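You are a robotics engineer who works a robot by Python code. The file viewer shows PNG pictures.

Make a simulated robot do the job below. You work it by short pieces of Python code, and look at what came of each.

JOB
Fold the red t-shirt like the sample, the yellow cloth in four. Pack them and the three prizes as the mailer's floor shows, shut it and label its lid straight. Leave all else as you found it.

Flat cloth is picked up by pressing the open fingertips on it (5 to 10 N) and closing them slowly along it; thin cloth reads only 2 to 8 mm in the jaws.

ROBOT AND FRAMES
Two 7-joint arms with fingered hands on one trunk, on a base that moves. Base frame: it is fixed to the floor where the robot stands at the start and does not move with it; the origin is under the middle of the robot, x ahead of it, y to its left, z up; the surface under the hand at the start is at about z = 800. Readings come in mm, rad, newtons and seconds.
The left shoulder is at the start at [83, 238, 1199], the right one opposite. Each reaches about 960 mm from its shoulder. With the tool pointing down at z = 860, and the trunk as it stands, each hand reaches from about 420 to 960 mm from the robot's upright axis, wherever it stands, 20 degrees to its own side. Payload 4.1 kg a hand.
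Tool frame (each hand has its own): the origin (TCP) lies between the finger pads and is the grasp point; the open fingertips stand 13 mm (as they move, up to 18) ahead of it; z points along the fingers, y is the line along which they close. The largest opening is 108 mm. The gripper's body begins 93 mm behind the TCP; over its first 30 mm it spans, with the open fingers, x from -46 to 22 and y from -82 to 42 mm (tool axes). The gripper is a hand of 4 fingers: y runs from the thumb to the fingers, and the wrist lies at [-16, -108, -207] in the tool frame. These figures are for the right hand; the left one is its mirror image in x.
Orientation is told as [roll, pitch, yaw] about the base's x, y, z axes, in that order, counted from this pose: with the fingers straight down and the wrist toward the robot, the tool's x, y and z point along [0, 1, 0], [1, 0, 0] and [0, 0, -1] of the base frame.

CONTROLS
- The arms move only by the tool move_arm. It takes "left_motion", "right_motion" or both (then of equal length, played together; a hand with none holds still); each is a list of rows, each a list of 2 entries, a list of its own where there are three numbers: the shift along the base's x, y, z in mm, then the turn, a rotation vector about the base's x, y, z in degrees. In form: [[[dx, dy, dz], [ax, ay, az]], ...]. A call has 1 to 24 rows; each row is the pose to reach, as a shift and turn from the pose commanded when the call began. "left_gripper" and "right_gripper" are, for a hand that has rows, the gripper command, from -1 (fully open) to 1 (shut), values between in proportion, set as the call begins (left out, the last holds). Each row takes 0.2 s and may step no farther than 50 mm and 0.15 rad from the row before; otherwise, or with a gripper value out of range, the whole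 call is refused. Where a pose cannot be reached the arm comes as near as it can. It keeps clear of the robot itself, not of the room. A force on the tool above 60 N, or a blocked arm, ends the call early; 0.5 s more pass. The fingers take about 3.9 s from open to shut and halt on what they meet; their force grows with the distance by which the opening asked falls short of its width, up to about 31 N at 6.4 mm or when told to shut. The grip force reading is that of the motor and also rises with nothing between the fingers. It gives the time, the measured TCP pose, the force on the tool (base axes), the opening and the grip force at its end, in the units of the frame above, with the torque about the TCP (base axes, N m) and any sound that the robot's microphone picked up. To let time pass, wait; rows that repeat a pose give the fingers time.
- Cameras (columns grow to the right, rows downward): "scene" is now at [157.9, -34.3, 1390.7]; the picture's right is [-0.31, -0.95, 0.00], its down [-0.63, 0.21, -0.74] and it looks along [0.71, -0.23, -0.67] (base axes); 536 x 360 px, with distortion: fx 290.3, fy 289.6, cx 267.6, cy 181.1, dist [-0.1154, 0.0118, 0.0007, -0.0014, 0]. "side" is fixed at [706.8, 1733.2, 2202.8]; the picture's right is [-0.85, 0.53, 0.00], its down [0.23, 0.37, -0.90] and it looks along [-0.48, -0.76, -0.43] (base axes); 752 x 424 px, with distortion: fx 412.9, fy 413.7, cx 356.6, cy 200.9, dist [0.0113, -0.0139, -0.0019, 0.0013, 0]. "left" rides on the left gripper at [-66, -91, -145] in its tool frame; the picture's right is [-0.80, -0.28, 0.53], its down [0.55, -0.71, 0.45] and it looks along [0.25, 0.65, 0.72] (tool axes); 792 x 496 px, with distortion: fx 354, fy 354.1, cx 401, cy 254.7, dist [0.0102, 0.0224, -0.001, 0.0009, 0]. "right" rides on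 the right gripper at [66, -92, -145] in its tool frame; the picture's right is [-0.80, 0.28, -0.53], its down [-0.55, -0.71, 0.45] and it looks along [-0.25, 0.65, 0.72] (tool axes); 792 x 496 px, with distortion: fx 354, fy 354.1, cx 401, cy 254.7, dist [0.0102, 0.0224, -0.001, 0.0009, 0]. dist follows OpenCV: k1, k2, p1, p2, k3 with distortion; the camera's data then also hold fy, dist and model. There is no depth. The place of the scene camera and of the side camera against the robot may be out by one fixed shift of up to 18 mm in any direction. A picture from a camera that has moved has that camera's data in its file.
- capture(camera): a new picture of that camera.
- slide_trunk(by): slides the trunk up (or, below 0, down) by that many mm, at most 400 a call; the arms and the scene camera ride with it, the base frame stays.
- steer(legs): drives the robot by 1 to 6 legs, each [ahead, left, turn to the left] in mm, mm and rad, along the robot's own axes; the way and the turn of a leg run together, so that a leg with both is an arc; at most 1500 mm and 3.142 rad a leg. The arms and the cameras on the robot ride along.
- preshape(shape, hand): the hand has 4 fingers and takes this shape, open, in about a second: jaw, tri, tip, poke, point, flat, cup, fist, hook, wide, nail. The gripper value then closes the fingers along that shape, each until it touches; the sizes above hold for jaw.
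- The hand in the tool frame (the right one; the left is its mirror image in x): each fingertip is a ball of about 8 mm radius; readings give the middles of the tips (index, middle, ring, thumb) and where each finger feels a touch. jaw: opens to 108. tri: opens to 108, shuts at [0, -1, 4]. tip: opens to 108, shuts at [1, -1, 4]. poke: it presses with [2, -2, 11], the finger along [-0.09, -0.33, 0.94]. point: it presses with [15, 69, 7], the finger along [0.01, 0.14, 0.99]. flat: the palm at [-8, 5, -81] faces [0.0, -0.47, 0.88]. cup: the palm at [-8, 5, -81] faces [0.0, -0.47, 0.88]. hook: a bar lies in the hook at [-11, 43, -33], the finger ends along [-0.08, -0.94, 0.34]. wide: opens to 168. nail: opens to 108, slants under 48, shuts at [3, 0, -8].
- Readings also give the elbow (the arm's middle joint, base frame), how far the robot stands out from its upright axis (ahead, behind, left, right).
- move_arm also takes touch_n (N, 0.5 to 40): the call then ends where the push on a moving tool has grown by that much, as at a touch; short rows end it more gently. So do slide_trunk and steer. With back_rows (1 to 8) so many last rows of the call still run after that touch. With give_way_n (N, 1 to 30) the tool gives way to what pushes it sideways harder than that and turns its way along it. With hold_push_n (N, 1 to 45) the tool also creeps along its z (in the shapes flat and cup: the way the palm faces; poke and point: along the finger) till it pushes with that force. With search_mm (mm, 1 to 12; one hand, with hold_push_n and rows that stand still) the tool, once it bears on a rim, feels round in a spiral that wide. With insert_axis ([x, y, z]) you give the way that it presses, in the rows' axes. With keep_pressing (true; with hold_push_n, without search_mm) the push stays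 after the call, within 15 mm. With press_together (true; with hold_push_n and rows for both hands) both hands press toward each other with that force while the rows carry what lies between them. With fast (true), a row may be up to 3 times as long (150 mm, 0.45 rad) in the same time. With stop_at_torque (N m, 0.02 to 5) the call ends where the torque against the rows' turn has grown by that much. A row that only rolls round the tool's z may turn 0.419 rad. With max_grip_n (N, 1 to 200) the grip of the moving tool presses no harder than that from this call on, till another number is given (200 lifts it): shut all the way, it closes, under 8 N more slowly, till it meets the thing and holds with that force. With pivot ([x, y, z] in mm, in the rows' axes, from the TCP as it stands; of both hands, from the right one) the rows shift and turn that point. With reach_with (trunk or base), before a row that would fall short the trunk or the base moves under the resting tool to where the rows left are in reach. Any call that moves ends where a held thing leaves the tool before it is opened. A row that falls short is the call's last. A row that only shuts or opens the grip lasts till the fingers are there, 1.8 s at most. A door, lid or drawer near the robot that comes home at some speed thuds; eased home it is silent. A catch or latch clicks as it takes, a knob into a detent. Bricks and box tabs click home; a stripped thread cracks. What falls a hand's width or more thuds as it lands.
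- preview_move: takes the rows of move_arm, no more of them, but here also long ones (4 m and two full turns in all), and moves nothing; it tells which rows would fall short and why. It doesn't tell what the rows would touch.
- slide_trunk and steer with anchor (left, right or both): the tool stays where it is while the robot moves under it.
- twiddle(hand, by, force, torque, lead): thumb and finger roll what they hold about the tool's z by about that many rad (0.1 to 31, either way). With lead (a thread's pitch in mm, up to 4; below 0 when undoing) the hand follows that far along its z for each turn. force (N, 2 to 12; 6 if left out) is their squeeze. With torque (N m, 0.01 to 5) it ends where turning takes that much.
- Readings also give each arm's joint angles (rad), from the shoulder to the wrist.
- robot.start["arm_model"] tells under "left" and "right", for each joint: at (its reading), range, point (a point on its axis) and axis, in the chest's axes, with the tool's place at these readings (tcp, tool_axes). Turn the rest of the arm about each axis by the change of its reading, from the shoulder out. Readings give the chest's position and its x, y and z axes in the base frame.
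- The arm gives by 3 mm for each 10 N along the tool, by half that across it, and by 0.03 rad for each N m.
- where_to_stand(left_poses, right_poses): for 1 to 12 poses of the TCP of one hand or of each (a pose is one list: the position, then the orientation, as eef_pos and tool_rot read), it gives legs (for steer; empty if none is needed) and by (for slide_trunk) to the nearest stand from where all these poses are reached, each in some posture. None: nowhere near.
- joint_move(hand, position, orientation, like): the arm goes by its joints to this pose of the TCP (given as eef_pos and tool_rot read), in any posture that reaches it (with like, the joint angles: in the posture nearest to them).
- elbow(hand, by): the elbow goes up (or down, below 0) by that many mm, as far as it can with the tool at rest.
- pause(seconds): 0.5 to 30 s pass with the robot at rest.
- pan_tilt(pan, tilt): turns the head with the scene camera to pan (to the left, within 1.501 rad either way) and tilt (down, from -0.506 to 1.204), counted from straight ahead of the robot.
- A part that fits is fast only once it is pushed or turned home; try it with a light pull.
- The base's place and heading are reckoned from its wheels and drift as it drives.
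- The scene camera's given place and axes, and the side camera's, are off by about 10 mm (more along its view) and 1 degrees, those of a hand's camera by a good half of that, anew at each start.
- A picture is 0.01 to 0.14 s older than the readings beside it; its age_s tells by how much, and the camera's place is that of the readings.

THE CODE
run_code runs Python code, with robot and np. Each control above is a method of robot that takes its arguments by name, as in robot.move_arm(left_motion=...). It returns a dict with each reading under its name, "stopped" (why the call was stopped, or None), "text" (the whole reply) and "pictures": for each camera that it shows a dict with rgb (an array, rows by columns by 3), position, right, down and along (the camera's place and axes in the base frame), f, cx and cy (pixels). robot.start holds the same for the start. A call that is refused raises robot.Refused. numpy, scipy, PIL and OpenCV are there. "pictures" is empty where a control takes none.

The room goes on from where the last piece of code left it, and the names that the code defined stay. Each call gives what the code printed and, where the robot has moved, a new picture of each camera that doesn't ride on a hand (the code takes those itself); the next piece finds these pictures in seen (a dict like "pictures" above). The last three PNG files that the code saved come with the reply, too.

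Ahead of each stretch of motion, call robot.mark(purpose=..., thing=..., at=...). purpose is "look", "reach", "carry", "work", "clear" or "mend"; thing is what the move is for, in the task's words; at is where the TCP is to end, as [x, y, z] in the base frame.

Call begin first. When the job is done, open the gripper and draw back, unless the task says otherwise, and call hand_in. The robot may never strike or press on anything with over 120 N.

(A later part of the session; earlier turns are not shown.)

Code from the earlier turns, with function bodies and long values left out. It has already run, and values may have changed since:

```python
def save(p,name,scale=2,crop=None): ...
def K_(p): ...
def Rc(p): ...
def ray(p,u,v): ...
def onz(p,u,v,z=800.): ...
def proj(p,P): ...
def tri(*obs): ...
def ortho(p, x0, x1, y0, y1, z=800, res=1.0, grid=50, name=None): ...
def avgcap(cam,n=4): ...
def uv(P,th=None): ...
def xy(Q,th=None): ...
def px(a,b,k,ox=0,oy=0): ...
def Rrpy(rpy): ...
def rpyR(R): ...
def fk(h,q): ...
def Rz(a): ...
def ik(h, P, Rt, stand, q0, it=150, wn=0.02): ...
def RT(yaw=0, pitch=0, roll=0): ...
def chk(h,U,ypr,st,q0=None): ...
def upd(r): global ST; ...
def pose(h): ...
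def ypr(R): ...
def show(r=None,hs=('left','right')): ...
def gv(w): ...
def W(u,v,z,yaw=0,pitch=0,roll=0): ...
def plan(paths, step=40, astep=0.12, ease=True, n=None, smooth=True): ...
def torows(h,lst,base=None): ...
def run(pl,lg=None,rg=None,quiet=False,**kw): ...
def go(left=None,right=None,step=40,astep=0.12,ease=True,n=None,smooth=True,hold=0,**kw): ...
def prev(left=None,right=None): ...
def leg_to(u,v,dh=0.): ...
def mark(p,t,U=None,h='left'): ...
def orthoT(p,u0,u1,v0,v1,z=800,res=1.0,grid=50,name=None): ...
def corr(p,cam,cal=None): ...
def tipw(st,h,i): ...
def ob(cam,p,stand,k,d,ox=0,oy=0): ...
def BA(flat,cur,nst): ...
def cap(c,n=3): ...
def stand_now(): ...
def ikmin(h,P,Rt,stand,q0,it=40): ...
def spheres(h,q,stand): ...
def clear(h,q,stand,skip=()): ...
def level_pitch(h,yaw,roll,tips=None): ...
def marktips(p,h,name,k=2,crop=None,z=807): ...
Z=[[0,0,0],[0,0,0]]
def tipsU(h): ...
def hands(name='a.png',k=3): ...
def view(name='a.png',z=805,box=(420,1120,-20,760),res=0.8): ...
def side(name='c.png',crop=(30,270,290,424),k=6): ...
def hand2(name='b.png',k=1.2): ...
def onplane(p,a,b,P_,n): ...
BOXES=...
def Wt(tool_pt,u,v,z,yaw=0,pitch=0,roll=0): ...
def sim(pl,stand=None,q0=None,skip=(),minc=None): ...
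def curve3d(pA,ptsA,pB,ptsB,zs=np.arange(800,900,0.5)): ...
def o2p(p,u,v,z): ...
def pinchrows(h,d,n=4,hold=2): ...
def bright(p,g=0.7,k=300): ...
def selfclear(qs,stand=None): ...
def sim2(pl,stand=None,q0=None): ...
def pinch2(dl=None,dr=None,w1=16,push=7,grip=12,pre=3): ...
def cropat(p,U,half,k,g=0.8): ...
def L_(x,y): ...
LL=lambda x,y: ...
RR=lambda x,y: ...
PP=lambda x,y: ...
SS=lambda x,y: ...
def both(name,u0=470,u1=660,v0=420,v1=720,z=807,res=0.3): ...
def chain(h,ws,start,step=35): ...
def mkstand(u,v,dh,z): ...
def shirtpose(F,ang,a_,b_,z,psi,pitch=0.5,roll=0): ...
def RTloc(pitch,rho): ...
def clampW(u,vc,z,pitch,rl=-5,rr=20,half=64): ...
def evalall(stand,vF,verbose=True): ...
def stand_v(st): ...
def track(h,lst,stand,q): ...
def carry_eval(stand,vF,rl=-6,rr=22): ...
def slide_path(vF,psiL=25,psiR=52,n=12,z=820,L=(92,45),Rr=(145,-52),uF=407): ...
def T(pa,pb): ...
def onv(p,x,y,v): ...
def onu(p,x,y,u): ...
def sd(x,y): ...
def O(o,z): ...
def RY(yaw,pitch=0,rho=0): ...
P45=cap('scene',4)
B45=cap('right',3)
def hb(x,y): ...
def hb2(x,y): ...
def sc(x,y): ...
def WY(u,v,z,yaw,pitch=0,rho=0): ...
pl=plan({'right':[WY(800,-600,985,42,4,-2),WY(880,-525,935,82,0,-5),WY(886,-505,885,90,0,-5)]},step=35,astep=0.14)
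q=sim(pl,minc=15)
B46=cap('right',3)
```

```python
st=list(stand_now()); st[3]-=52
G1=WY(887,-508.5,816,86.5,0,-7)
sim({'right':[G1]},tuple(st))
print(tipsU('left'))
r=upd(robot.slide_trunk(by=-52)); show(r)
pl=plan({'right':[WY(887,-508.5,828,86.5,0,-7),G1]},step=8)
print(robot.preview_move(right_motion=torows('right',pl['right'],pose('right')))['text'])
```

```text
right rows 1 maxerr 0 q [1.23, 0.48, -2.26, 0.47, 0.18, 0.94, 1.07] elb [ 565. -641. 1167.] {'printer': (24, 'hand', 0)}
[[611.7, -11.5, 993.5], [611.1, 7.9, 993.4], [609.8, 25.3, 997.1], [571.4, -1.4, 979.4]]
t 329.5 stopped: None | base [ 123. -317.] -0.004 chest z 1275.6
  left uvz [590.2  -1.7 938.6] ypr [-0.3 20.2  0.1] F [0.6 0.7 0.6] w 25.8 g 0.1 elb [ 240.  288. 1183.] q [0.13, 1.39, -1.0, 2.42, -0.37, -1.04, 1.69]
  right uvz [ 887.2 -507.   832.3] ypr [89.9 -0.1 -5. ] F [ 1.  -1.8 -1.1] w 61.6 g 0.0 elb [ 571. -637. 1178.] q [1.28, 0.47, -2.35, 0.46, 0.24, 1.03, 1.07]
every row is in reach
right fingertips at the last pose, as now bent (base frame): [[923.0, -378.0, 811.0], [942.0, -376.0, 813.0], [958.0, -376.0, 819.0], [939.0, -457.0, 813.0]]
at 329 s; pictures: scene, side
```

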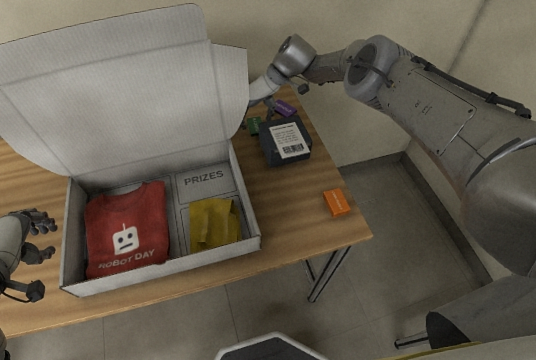

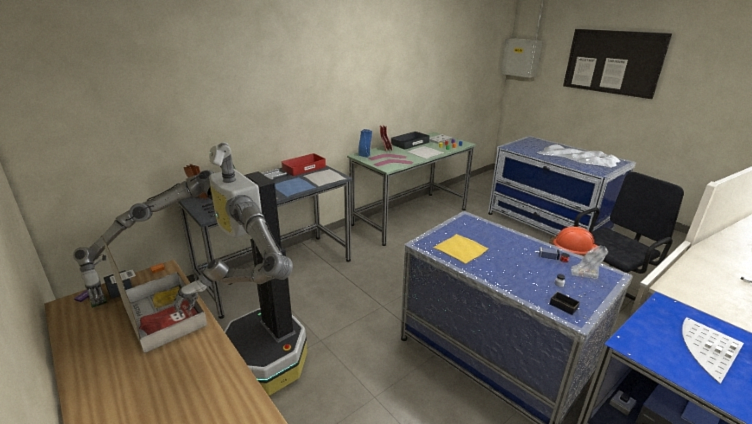

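```python
r=run(pl,quiet=True)
r=upd(robot.move_arm(right_motion=[Z],right_gripper=gv(34),max_grip_n=10)); show(r,['right']); print(r['right_fingertips'], tipsU('right'))
b=cap('right',2); save(b,'b.png',2); print(r['text'])
```

```text
t 331.8 stopped: None | base [ 123. -317.] -0.004 chest z 1275.6
  right uvz [ 885.8 -507.9  817. ] ypr [86.5  0.2 -6.9] F [ 1.  -1.1  2.9] w 39.9 g 10.8 elb [ 567. -655. 1181.] q [1.26, 0.52, -2.23, 0.57, 0.15, 0.88, 1.08]
    left_mean force : [0.62, -0.03, 0.35]
    right_mean force : [1.05, -0.86, 1.6]
    right_touch : [[9.0, 21.9, 5.1], [-10.4, 22.1, 3.7], [-27.0, 23.5, 6.2], [-2.2, -23.0, 2.9]]
    right joints allow a turn about the tool's z of : [3.316, 0.0]
[[9.0, 27.0, 5.5], [-10.4, 28.0, 4.2], [-26.9, 24.4, -1.2], [-1.3, -29.2, 2.8]] [[879.2, -480.4, 810.5], [898.4, -480.6, 814.2], [913.8, -485.2, 821.5], [885.6, -537.1, 814.3]]
t: 331.8
left_eef_pos: [587.3, 57.2, 937.9]
left_tool_rot: [0.0, -0.353, 0.094]
left_contact_force: [0.5, 0.1, 0.3]
left_mean force: [0.62, -0.03, 0.35]
left_torque: [0.04, 0.05, 0.02]
left_gripper_width: 25.8
left_grasp_force: 0.1
left_shape: jaw
left_fingertips: [[-9.0, 21.3, 3.9], [10.4, 20.6, 3.8], [27.8, 20.6, -0.2], [0.8, -21.5, 3.2]]
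left_joint angles: [0.126, 1.384, -0.997, 2.423, -0.368, -1.037, 1.688]
left_elbow: [210.0, 311.0, 1183.0]
right_eef_pos: [932.1, -416.9, 817.0]
right_tool_rot: [-0.121, -0.003, 1.609]
right_contact_force: [1.1, -1.0, 2.9]
right_mean force: [1.05, -0.86, 1.6]
right_torque: [0.22, 0.21, 0.08]
right_gripper_width: 39.9
right_grasp_force: 10.8
right_shape: jaw
right_fingertips: [[9.0, 27.0, 5.5], [-10.4, 28.0, 4.2], [-26.9, 24.4, -1.2], [-1.3, -29.2, 2.8]]
right_touch: [[9.0, 21.9, 5.1], [-10.4, 22.1, 3.7], [-27.0, 23.5, 6.2], [-2.2, -23.0, 2.9]]
right_joint angles: [1.26, 0.525, -2.229, 0.574, 0.152, 0.885, 1.075]
right_elbow: [630.0, -595.0, 1180.9]
right joints allow a turn about the tool's z of: [3.316, 0.0]
trunk travel left (down, up): [-783.0, 157.0]
robot x, y, heading: [154.3, -303.4, 0.096]
stands out: [800.0, 290.0, 680.0, 410.0]
chest position: [158.7, -304.8, 1275.6]
chest axes: [[0.9953, 0.0963, -0.0036], [-0.0963, 0.9954, -0.0009], [0.0035, 0.0013, 1.0]]
head pan, tilt: [-0.3, 0.949]
at 332 s; pictures: scene, side, b.png
```

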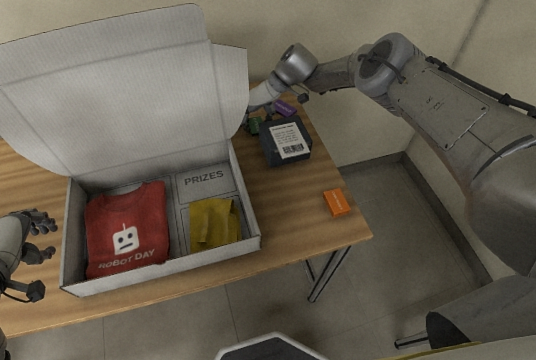

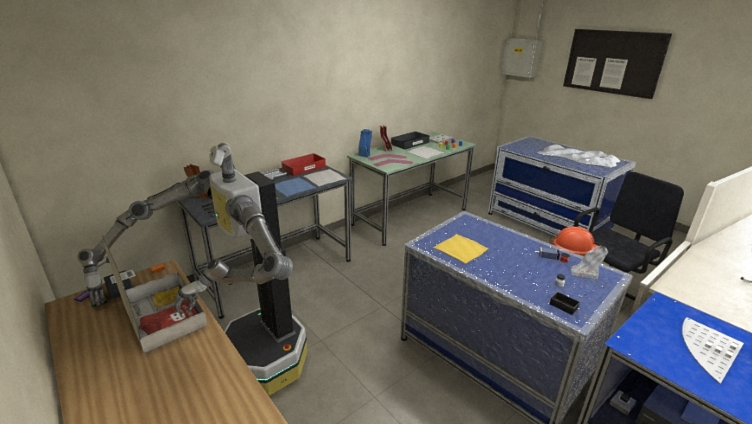

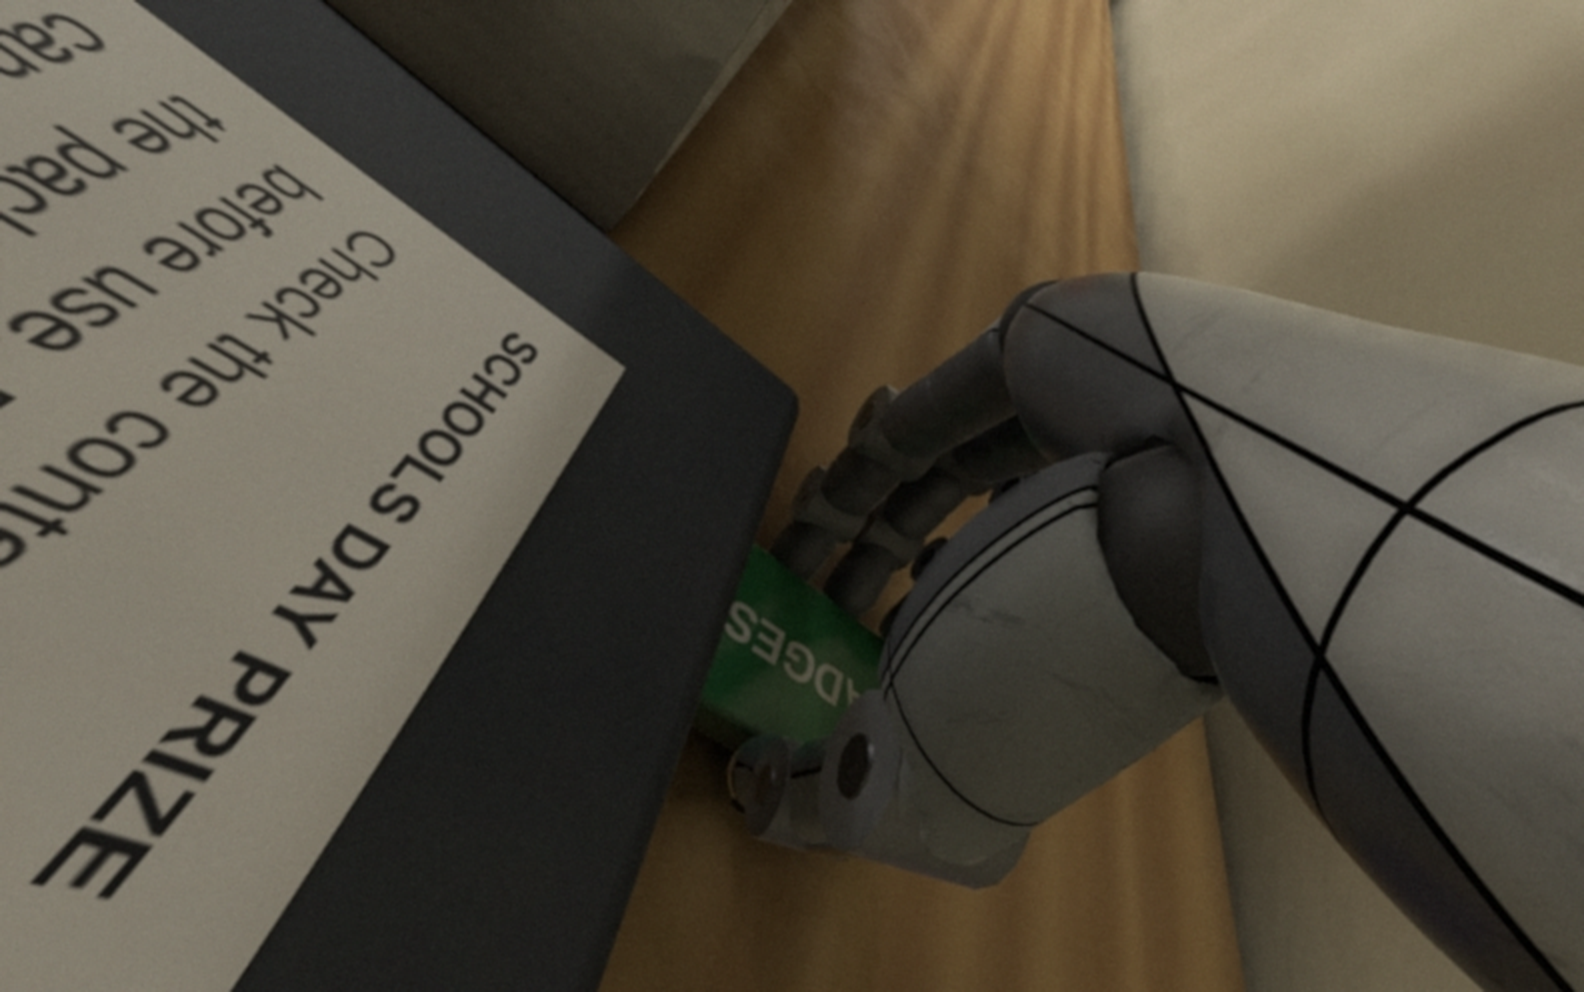

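```python
def withrest(pl):
    h='left' if 'right' in pl else 'right'; n=len(next(iter(pl.values()))); return {**pl,h:[pose(h)]*n}
pl=plan({'right':[WY(887,-512,872,86.5,0,-7),WY(868,-555,930,78,0,-7),WY(760,-568,945,48,2,-7),WY(678,-480,945,18,6,-7),WY(688,-325,932,0,5,-7),WY(698,-290,872,0,3,-7)]},step=38,astep=0.14)
q=sim(pl,minc=5); sim2(withrest(pl))
mark('carry','prize (badges)',[702,-288,820])
r=run(pl); print(r.get('right_touch'))
B47=cap('right',3); save(B47,'b.png',2)
orthoT(B47,520,810,-420,-200,805,0.3,10,'a.png')
```

```text
right rows 22 maxerr 0 q [1.42, 0.4, -1.93, 1.89, 0.58, -1.39, 2.1] elb [ 592. -582. 1234.] {'lid': (29, 'hand', 21), 'wing_hi': (33, 'hand', 20), 'wing_lo': (29, 'hand', 21), 'printer': (32, 'hand', 0)}
self (157, 'cam', 'cam', 20)
t 337.5 stopped: None | base [ 123. -317.] -0.004 chest z 1275.9
  right uvz [ 698.8 -289.6  870.7] ypr [ 0.2  2.9 -7. ] F [ 0.3 -1.2 -0.9] w 40.5 g 10.2 elb [ 593. -579. 1243.] q [1.45, 0.39, -1.96, 1.9, 0.59, -1.38, 2.13]
    right_touch : [[8.8, 21.9, 4.0], [-10.1, 22.2, 5.1], [-29.2, 22.0, 8.1], [-2.0, -23.1, 2.6]]
    right joints allow a turn about the tool's z of : [1.396, -4.014]
[[8.8, 21.9, 4.0], [-10.1, 22.2, 5.1], [-29.2, 22.0, 8.1], [-2.0, -23.1, 2.6]]
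at 337 s; pictures: scene, side, b.png, a.png
```

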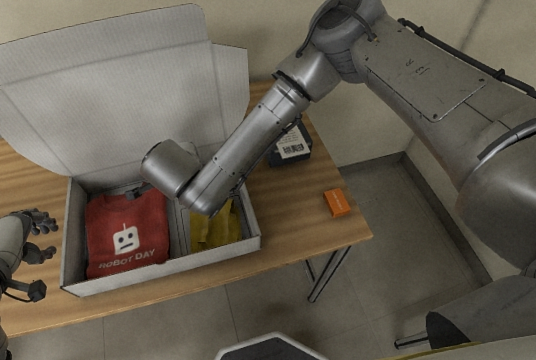

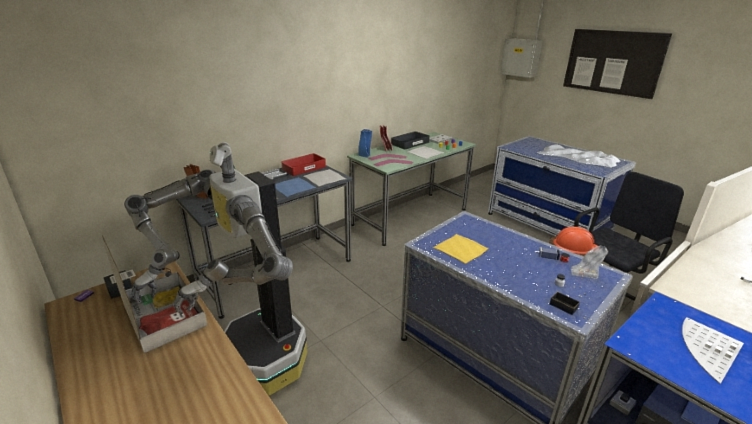

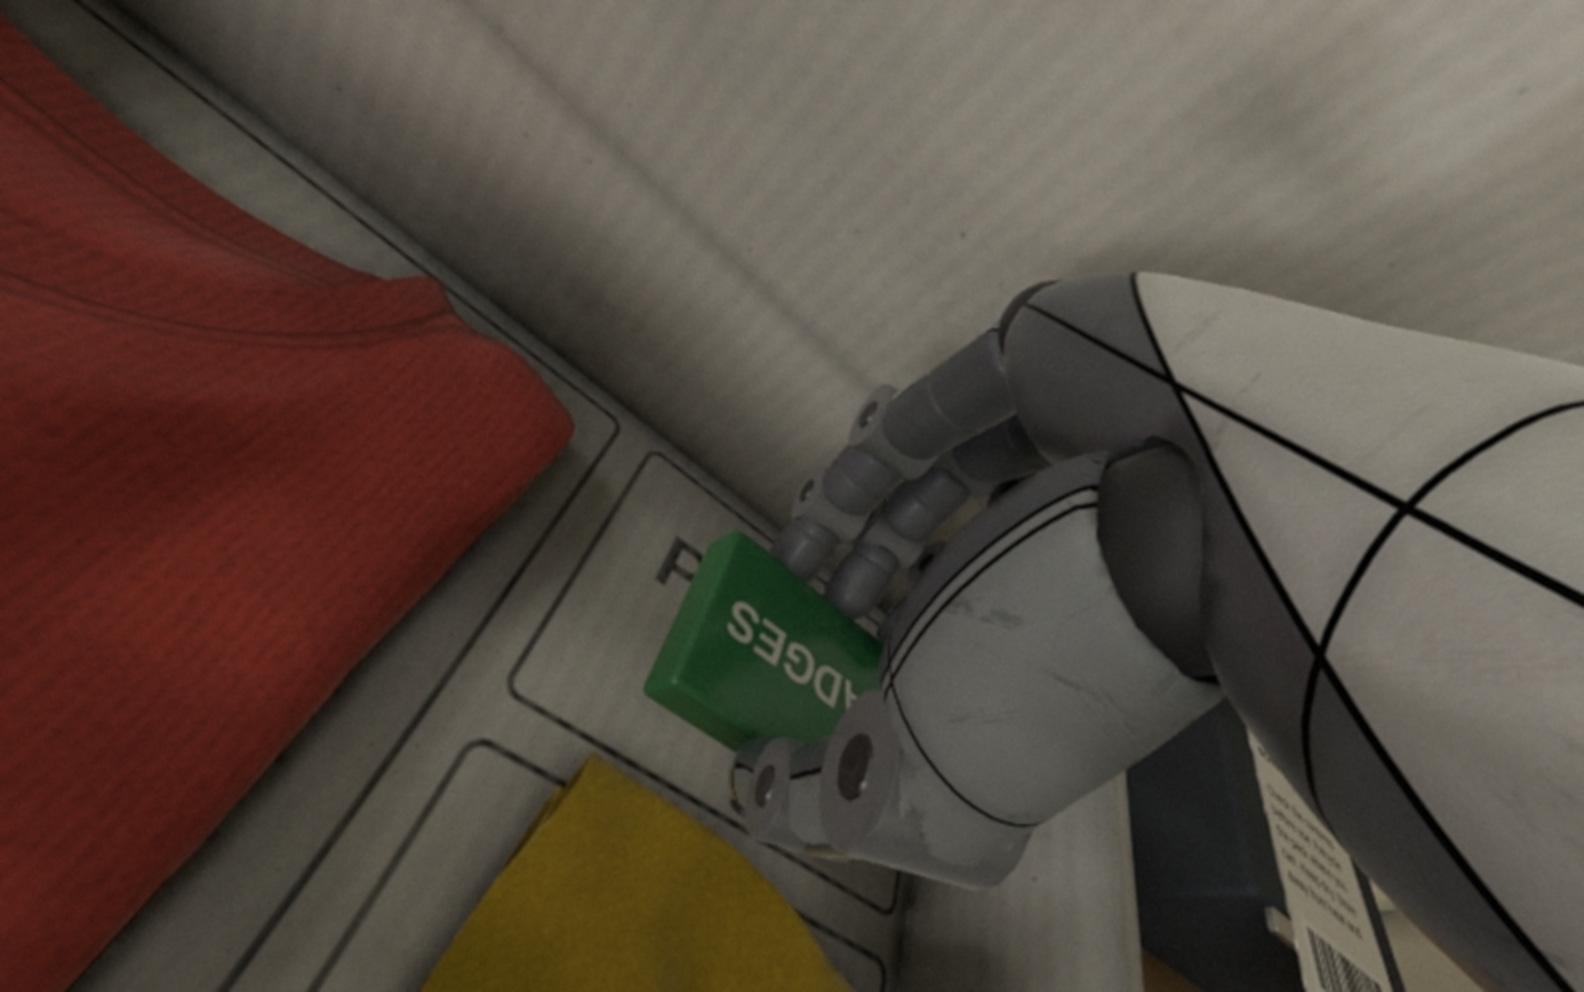

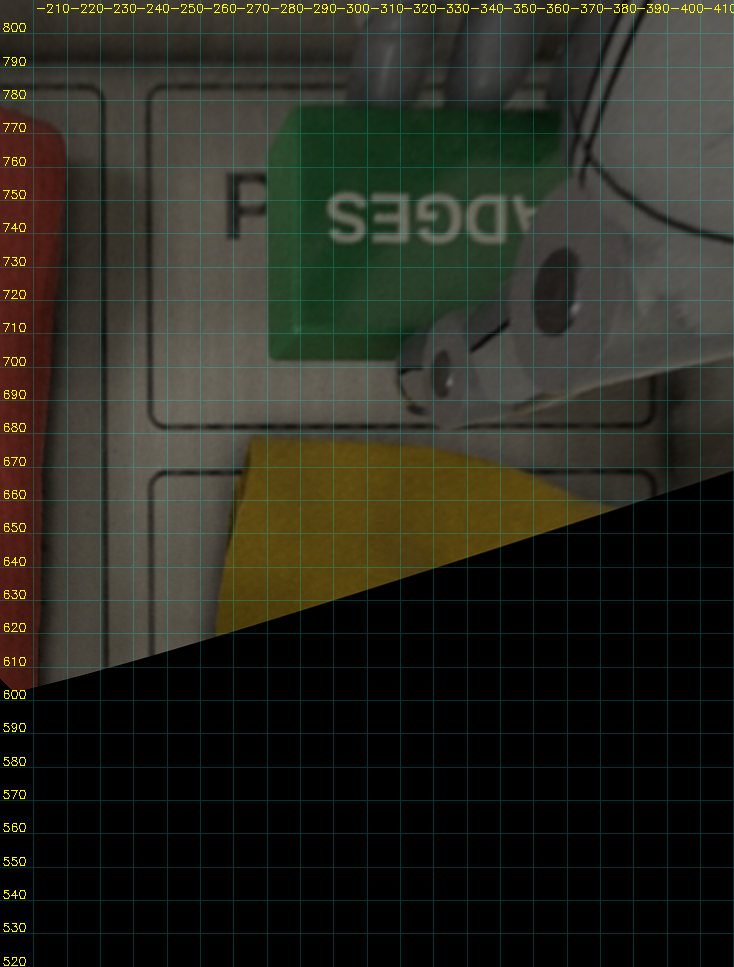

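```python
pl=plan({'right':[WY(706,-282,842,0,1,-7),WY(707.5,-281,820,0,0,-7)]},step=14)
sim(pl)
r=run(pl)
mark('clear','prize (badges)',[690,-300,925])
r=upd(robot.move_arm(right_motion=[Z],right_gripper=gv(52))); show(r,['right'])
pl=plan({'right':[WY(706,-281,848,0,1,-7),WY(688,-300,925,4,6,-5)]},step=25)
r=run(pl)
B48=cap('right',3); save(B48,'b.png',2)
orthoT(B48,600,810,-420,-200,820,0.3,10,'a.png')
```

```text
right rows 5 maxerr 0 q [1.33, 0.34, -1.92, 1.72, 0.57, -1.31, 2.03] elb [ 583. -571. 1191.] {'lid': (15, 'hand', 4), 'wing_hi': (32, 'hand', 0), 'wing_lo': (17, 'hand', 3), 'wB': (24, 'hand', 4)}
t 339.0 stopped: None | base [ 123. -317.] -0.004 chest z 1276.1
  right uvz [ 707.8 -281.2  821. ] ypr [ 0.1  0.3 -7.2] F [-0.6  0.4  3. ] w 39.5 g 9.9 elb [ 588. -563. 1209.] q [1.39, 0.33, -1.98, 1.74, 0.6, -1.29, 2.09]
    right_touch : [[8.9, 21.8, 3.5], [-10.5, 22.6, 4.9], [-27.6, 22.4, 7.1], [-2.1, -22.7, 2.8]]
    right joints allow a turn about the tool's z of : [1.571, -2.793]
t 339.9 stopped: None | base [ 123. -317.] -0.004 chest z 1276.1
  right uvz [ 707.6 -281.7  820.1] ypr [ 0.1  0.2 -7.1] F [ 0.1 -1.1  1.6] w 51.9 g 0.0 elb [ 588. -564. 1208.] q [1.38, 0.33, -1.98, 1.74, 0.59, -1.29, 2.09]
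    left_mean force : [-0.61, 0.52, 1.14]
    right_mean force : [-0.19, -0.42, 2.18]
    right joints allow a turn about the tool's z of : [1.571, -2.793]
t 341.6 stopped: None | base [ 123. -317.] -0.004 chest z 1275.7
  right uvz [ 688.2 -300.2  925.2] ypr [ 4.1  5.7 -4.9] F [ 0.5 -1.   0. ] w 52.1 g 0.1 elb [ 593. -610. 1279.] q [1.52, 0.5, -1.94, 2.07, 0.53, -1.4, 2.13]
    right joints allow a turn about the tool's z of : [1.222, -3.84]
at 342 s; pictures: scene, side, b.png, a.png
```

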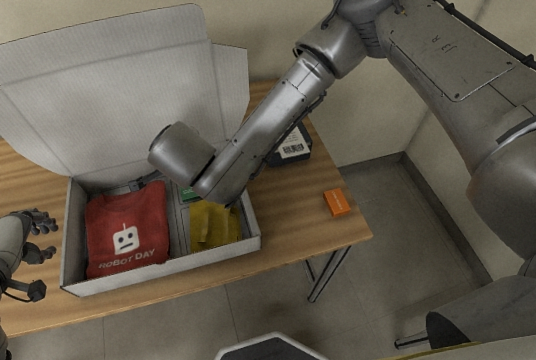

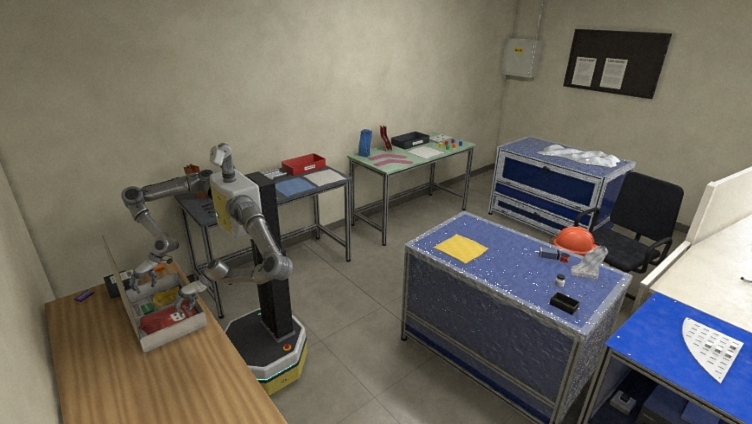

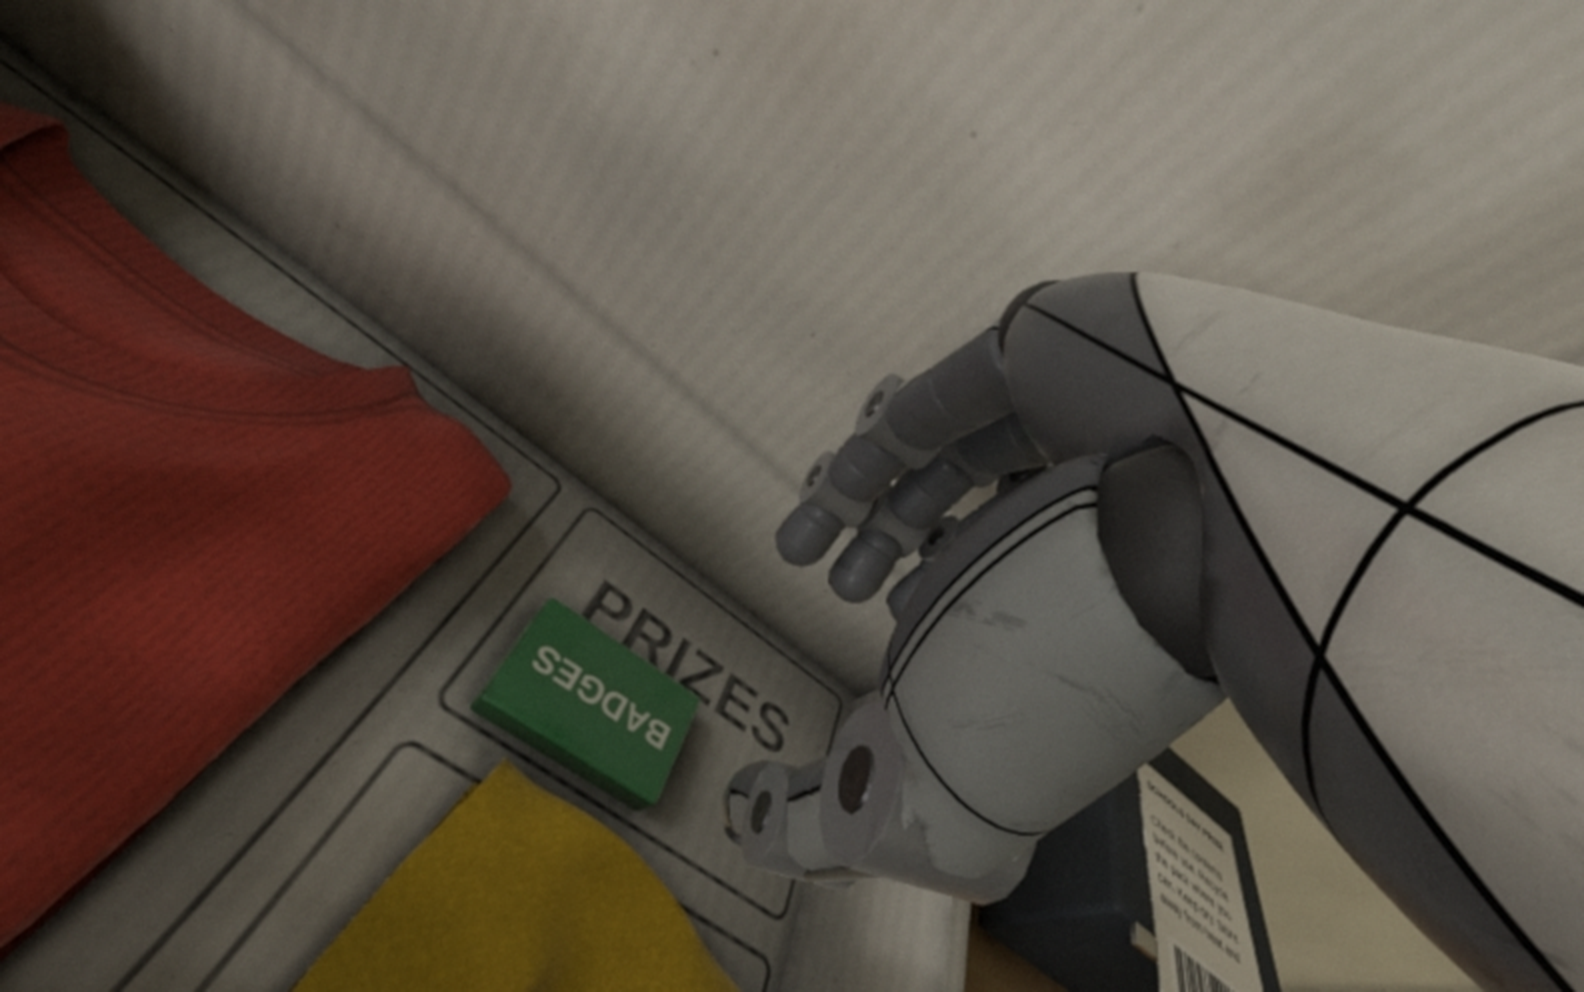

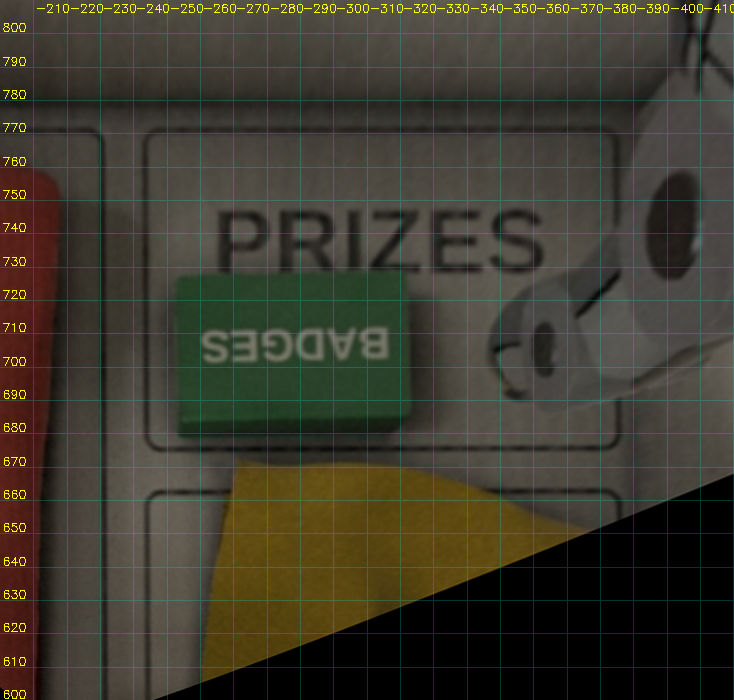

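```python
pl=plan({'right':[WY(678,-480,945,12,6,-3),WY(765,-595,955,24,4,0),WY(905,-606,935,31,0,0),WY(940,-603,870,31,0,0)]},step=40,astep=0.14)
q=sim(pl,minc=10); sim({'right':chain('right',[WY(940,-603,813,31,0,0)],pl['right'][-1])},None,q)
mark('reach','prize (stickers)',[940,-603,814])
r=run(pl,rg=gv(96))
B49=cap('right',3); save(B49,'b.png',2)
orthoT(B49,870,1020,-690,-540,812,0.2,10,'a.png'); print(tipsU('right'))
```

```text
right rows 17 maxerr 1 q [1.46, 0.66, -2.52, 0.93, 0.69, 0.34, 1.55] elb [ 573. -684. 1269.] {'lid': (46, 'hand', 0), 'wing_hi': (46, 'hand', 0), 'wing_lo': (53, 'hand', 0)}
right rows 2 maxerr 0 q [1.3, 0.58, -2.47, 0.71, 0.62, 0.4, 1.6] elb [ 567. -672. 1202.] {'table': (57, 'hand', 1), 'printer': (50, 'cam', 1)}
t 345.5 stopped: None | base [ 123. -317.] -0.004 chest z 1276.4
  right uvz [ 940.6 -602.7  869.9] ypr [30.8 -0.1  0.3] F [-0.7 -1.1  0.9] w 98.4 g 0.0 elb [ 568. -701. 1265.] q [1.44, 0.7, -2.41, 0.92, 0.45, 0.33, 1.7]
    right joints allow a turn about the tool's z of : [1.92, -0.349]
[[984.3, -566.4, 865.1], [994.4, -583.0, 866.0], [1003.3, -598.1, 869.2], [896.0, -636.7, 866.8]]
at 345 s; pictures: scene, side, b.png, a.png
```

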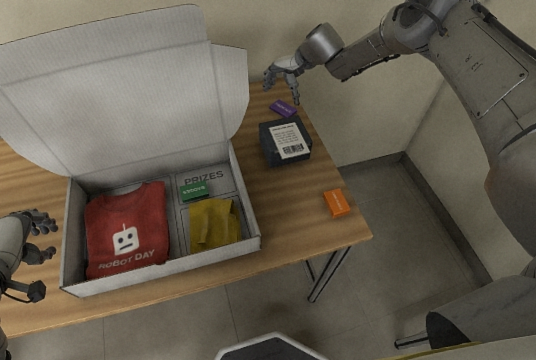

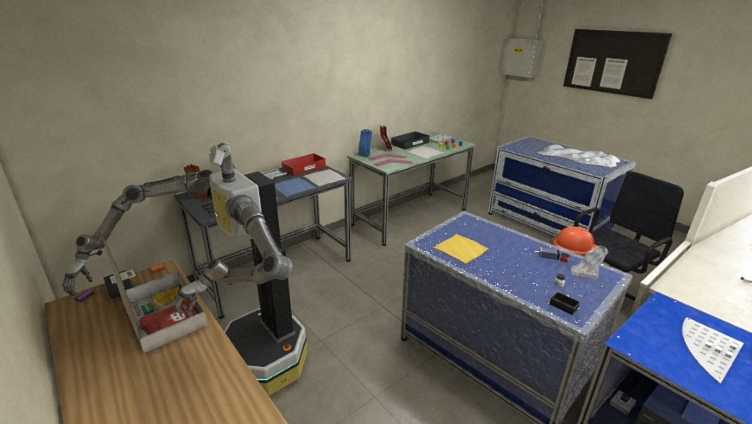

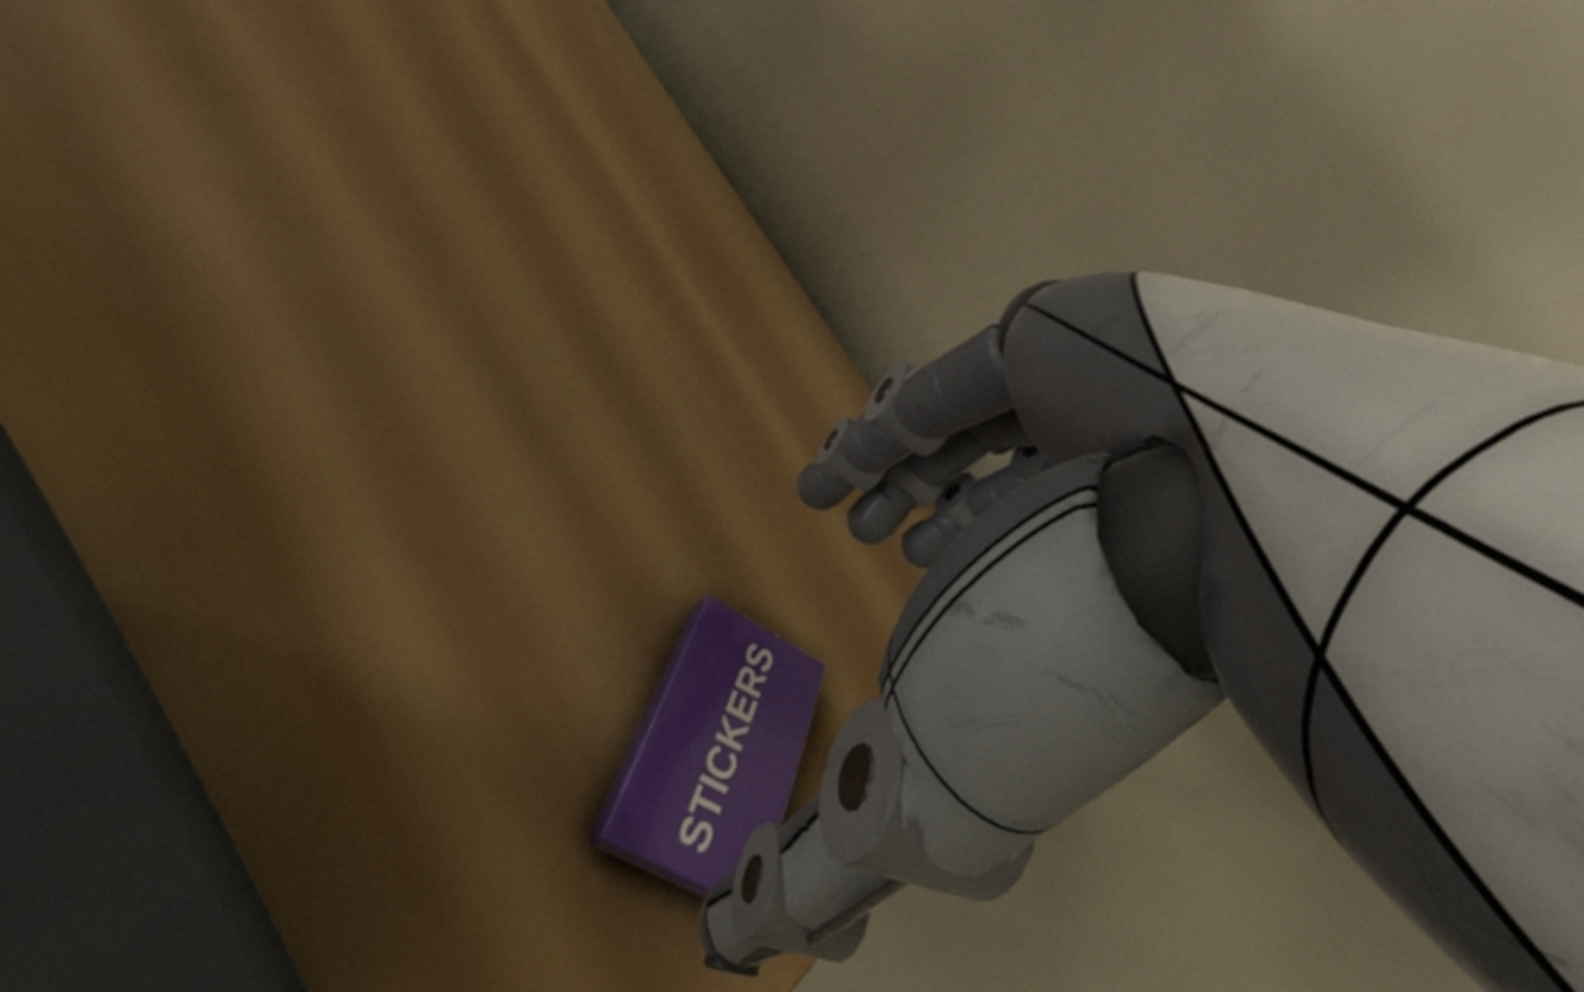

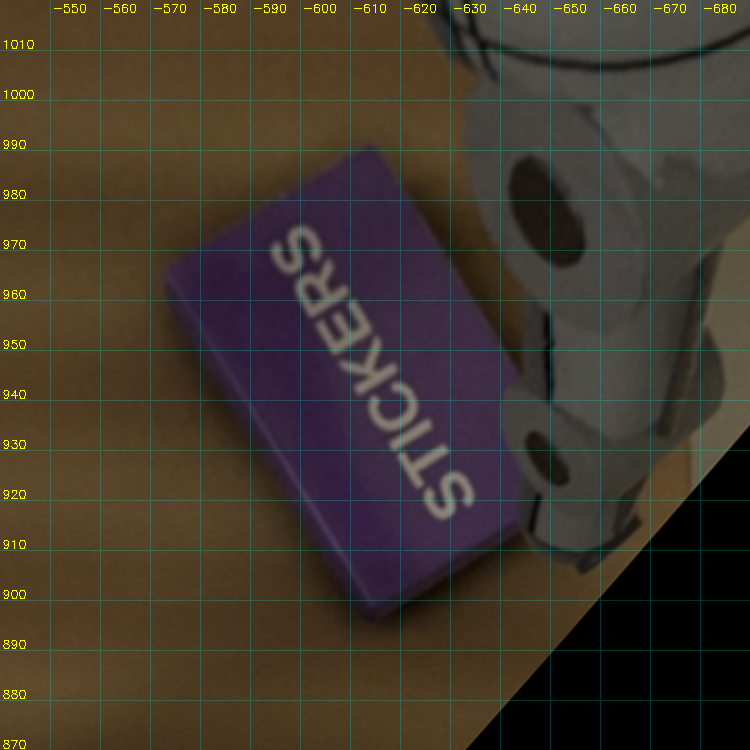

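```python
pl=plan({'right':[WY(940.2,-606.9,835,32,0,0),WY(940.2,-606.9,814.3,32,0,0)]},step=16)
r=run(pl)
r=upd(robot.move_arm(right_motion=[Z],right_gripper=gv(69),max_grip_n=10)); show(r,['right']); print(tipsU('right'))
b=cap('right',2); save(b,'b.png',1.5)
```

```text
t 347.6 stopped: None | base [ 123. -317.] -0.004 chest z 1276.2
  right uvz [ 938.8 -607.   813.6] ypr [31.9  0.1 -0.2] F [ 0.6 -0.5  0.1] w 98.4 g 0.2 elb [ 559. -693. 1196.] q [1.26, 0.63, -2.28, 0.69, 0.31, 0.4, 1.73]
    right joints allow a turn about the tool's z of : [1.745, -0.175]
t 349.1 stopped: None | base [ 123. -317.] -0.004 chest z 1276.2
  right uvz [ 938.9 -607.   813.6] ypr [31.9  0.1 -0.2] F [ 0.6 -0.5  0. ] w 77.0 g 10.3 elb [ 559. -693. 1196.] q [1.26, 0.63, -2.28, 0.69, 0.31, 0.4, 1.73]
    left_mean force : [0.26, 1.1, -0.75]
    right_mean force : [0.47, -0.42, -0.02]
    right_touch : [[8.6, 38.2, 4.1], [-10.7, 38.5, 4.6], [-28.0, 37.9, 2.4], [-4.5, -41.5, 3.2]]
    right joints allow a turn about the tool's z of : [1.745, -0.175]
[[971.1, -575.9, 809.6], [981.3, -592.0, 810.3], [991.0, -607.2, 813.7], [901.2, -635.7, 810.6]]
at 349 s; pictures: scene, side, b.png
```

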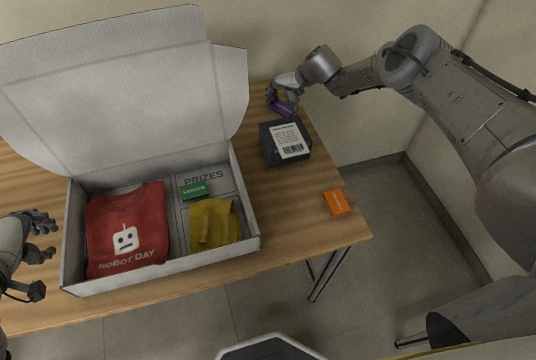

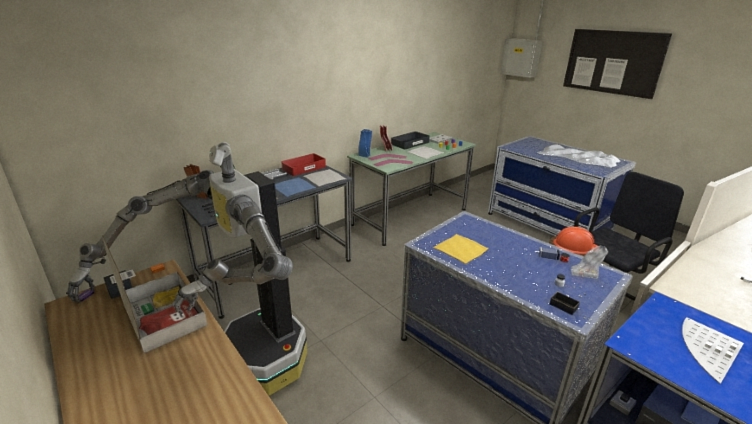

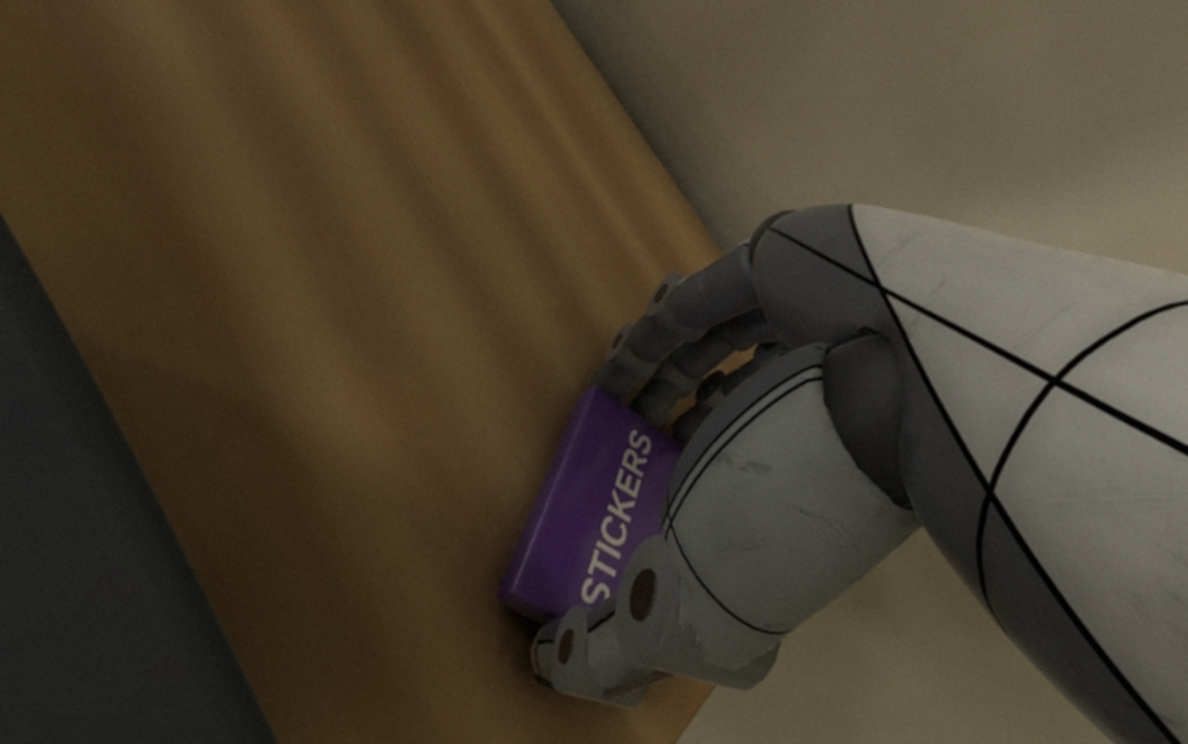

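```python
pl=plan({'right':[WY(937,-607,875,32,0,0),WY(895,-607,935,36,0,-2),WY(765,-585,950,50,0,-6),WY(690,-480,945,70,0,-11),WY(705,-335,935,88,0,-14),WY(738,-291,865,90,0,-14)]},step=38,astep=0.14)
q=sim(pl,minc=5); sim2(withrest(pl)); sim({'right':chain('right',[WY(744,-289,820,90,0,-14)],pl['right'][-1])},None,q)
mark('carry','prize (stickers)',[744,-289,820])
r=run(pl)
B50=cap('right',3); save(B50,'b.png',2)
orthoT(B50,520,810,-420,-200,805,0.3,10,'a.png')
```

```text
right rows 20 maxerr 0 q [1.48, 0.57, -2.09, 1.45, -0.44, 0.12, 1.64] elb [ 587. -639. 1273.] {'lid': (16, 'hand', 19), 'wing_hi': (20, 'fore', 19), 'wing_lo': (16, 'hand', 19), 'wB': (48, 'hand', 19)}
self (252, 'hand', 'hand', 18)
right rows 2 maxerr 0 q [1.37, 0.52, -2.05, 1.33, -0.46, 0.14, 1.58] elb [ 583. -633. 1226.] {'lid': (10, 'hand', 1), 'wing_hi': (17, 'fore', 1), 'wing_lo': (12, 'hand', 1), 'wR': (38, 'cam', 1), 'wB': (18, 'hand', 1)}
t 353.8 stopped: None | base [ 123. -317.] -0.004 chest z 1276.2
  right uvz [ 737.2 -290.5  866. ] ypr [ 89.9   0.2 -14.1] F [ 0.1 -0.1 -0.3] w 77.0 g 10.6 elb [ 588. -640. 1283.] q [1.52, 0.57, -2.14, 1.53, -0.16, 0.04, 1.38]
    right_touch : [[8.7, 38.4, 4.4], [-10.5, 38.4, 3.9], [-26.1, 38.1, 2.6], [-5.5, -41.8, 3.3]]
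    right joints allow a turn about the tool's z of : [2.967, -2.967]
at 354 s; pictures: scene, side, b.png, a.png
```

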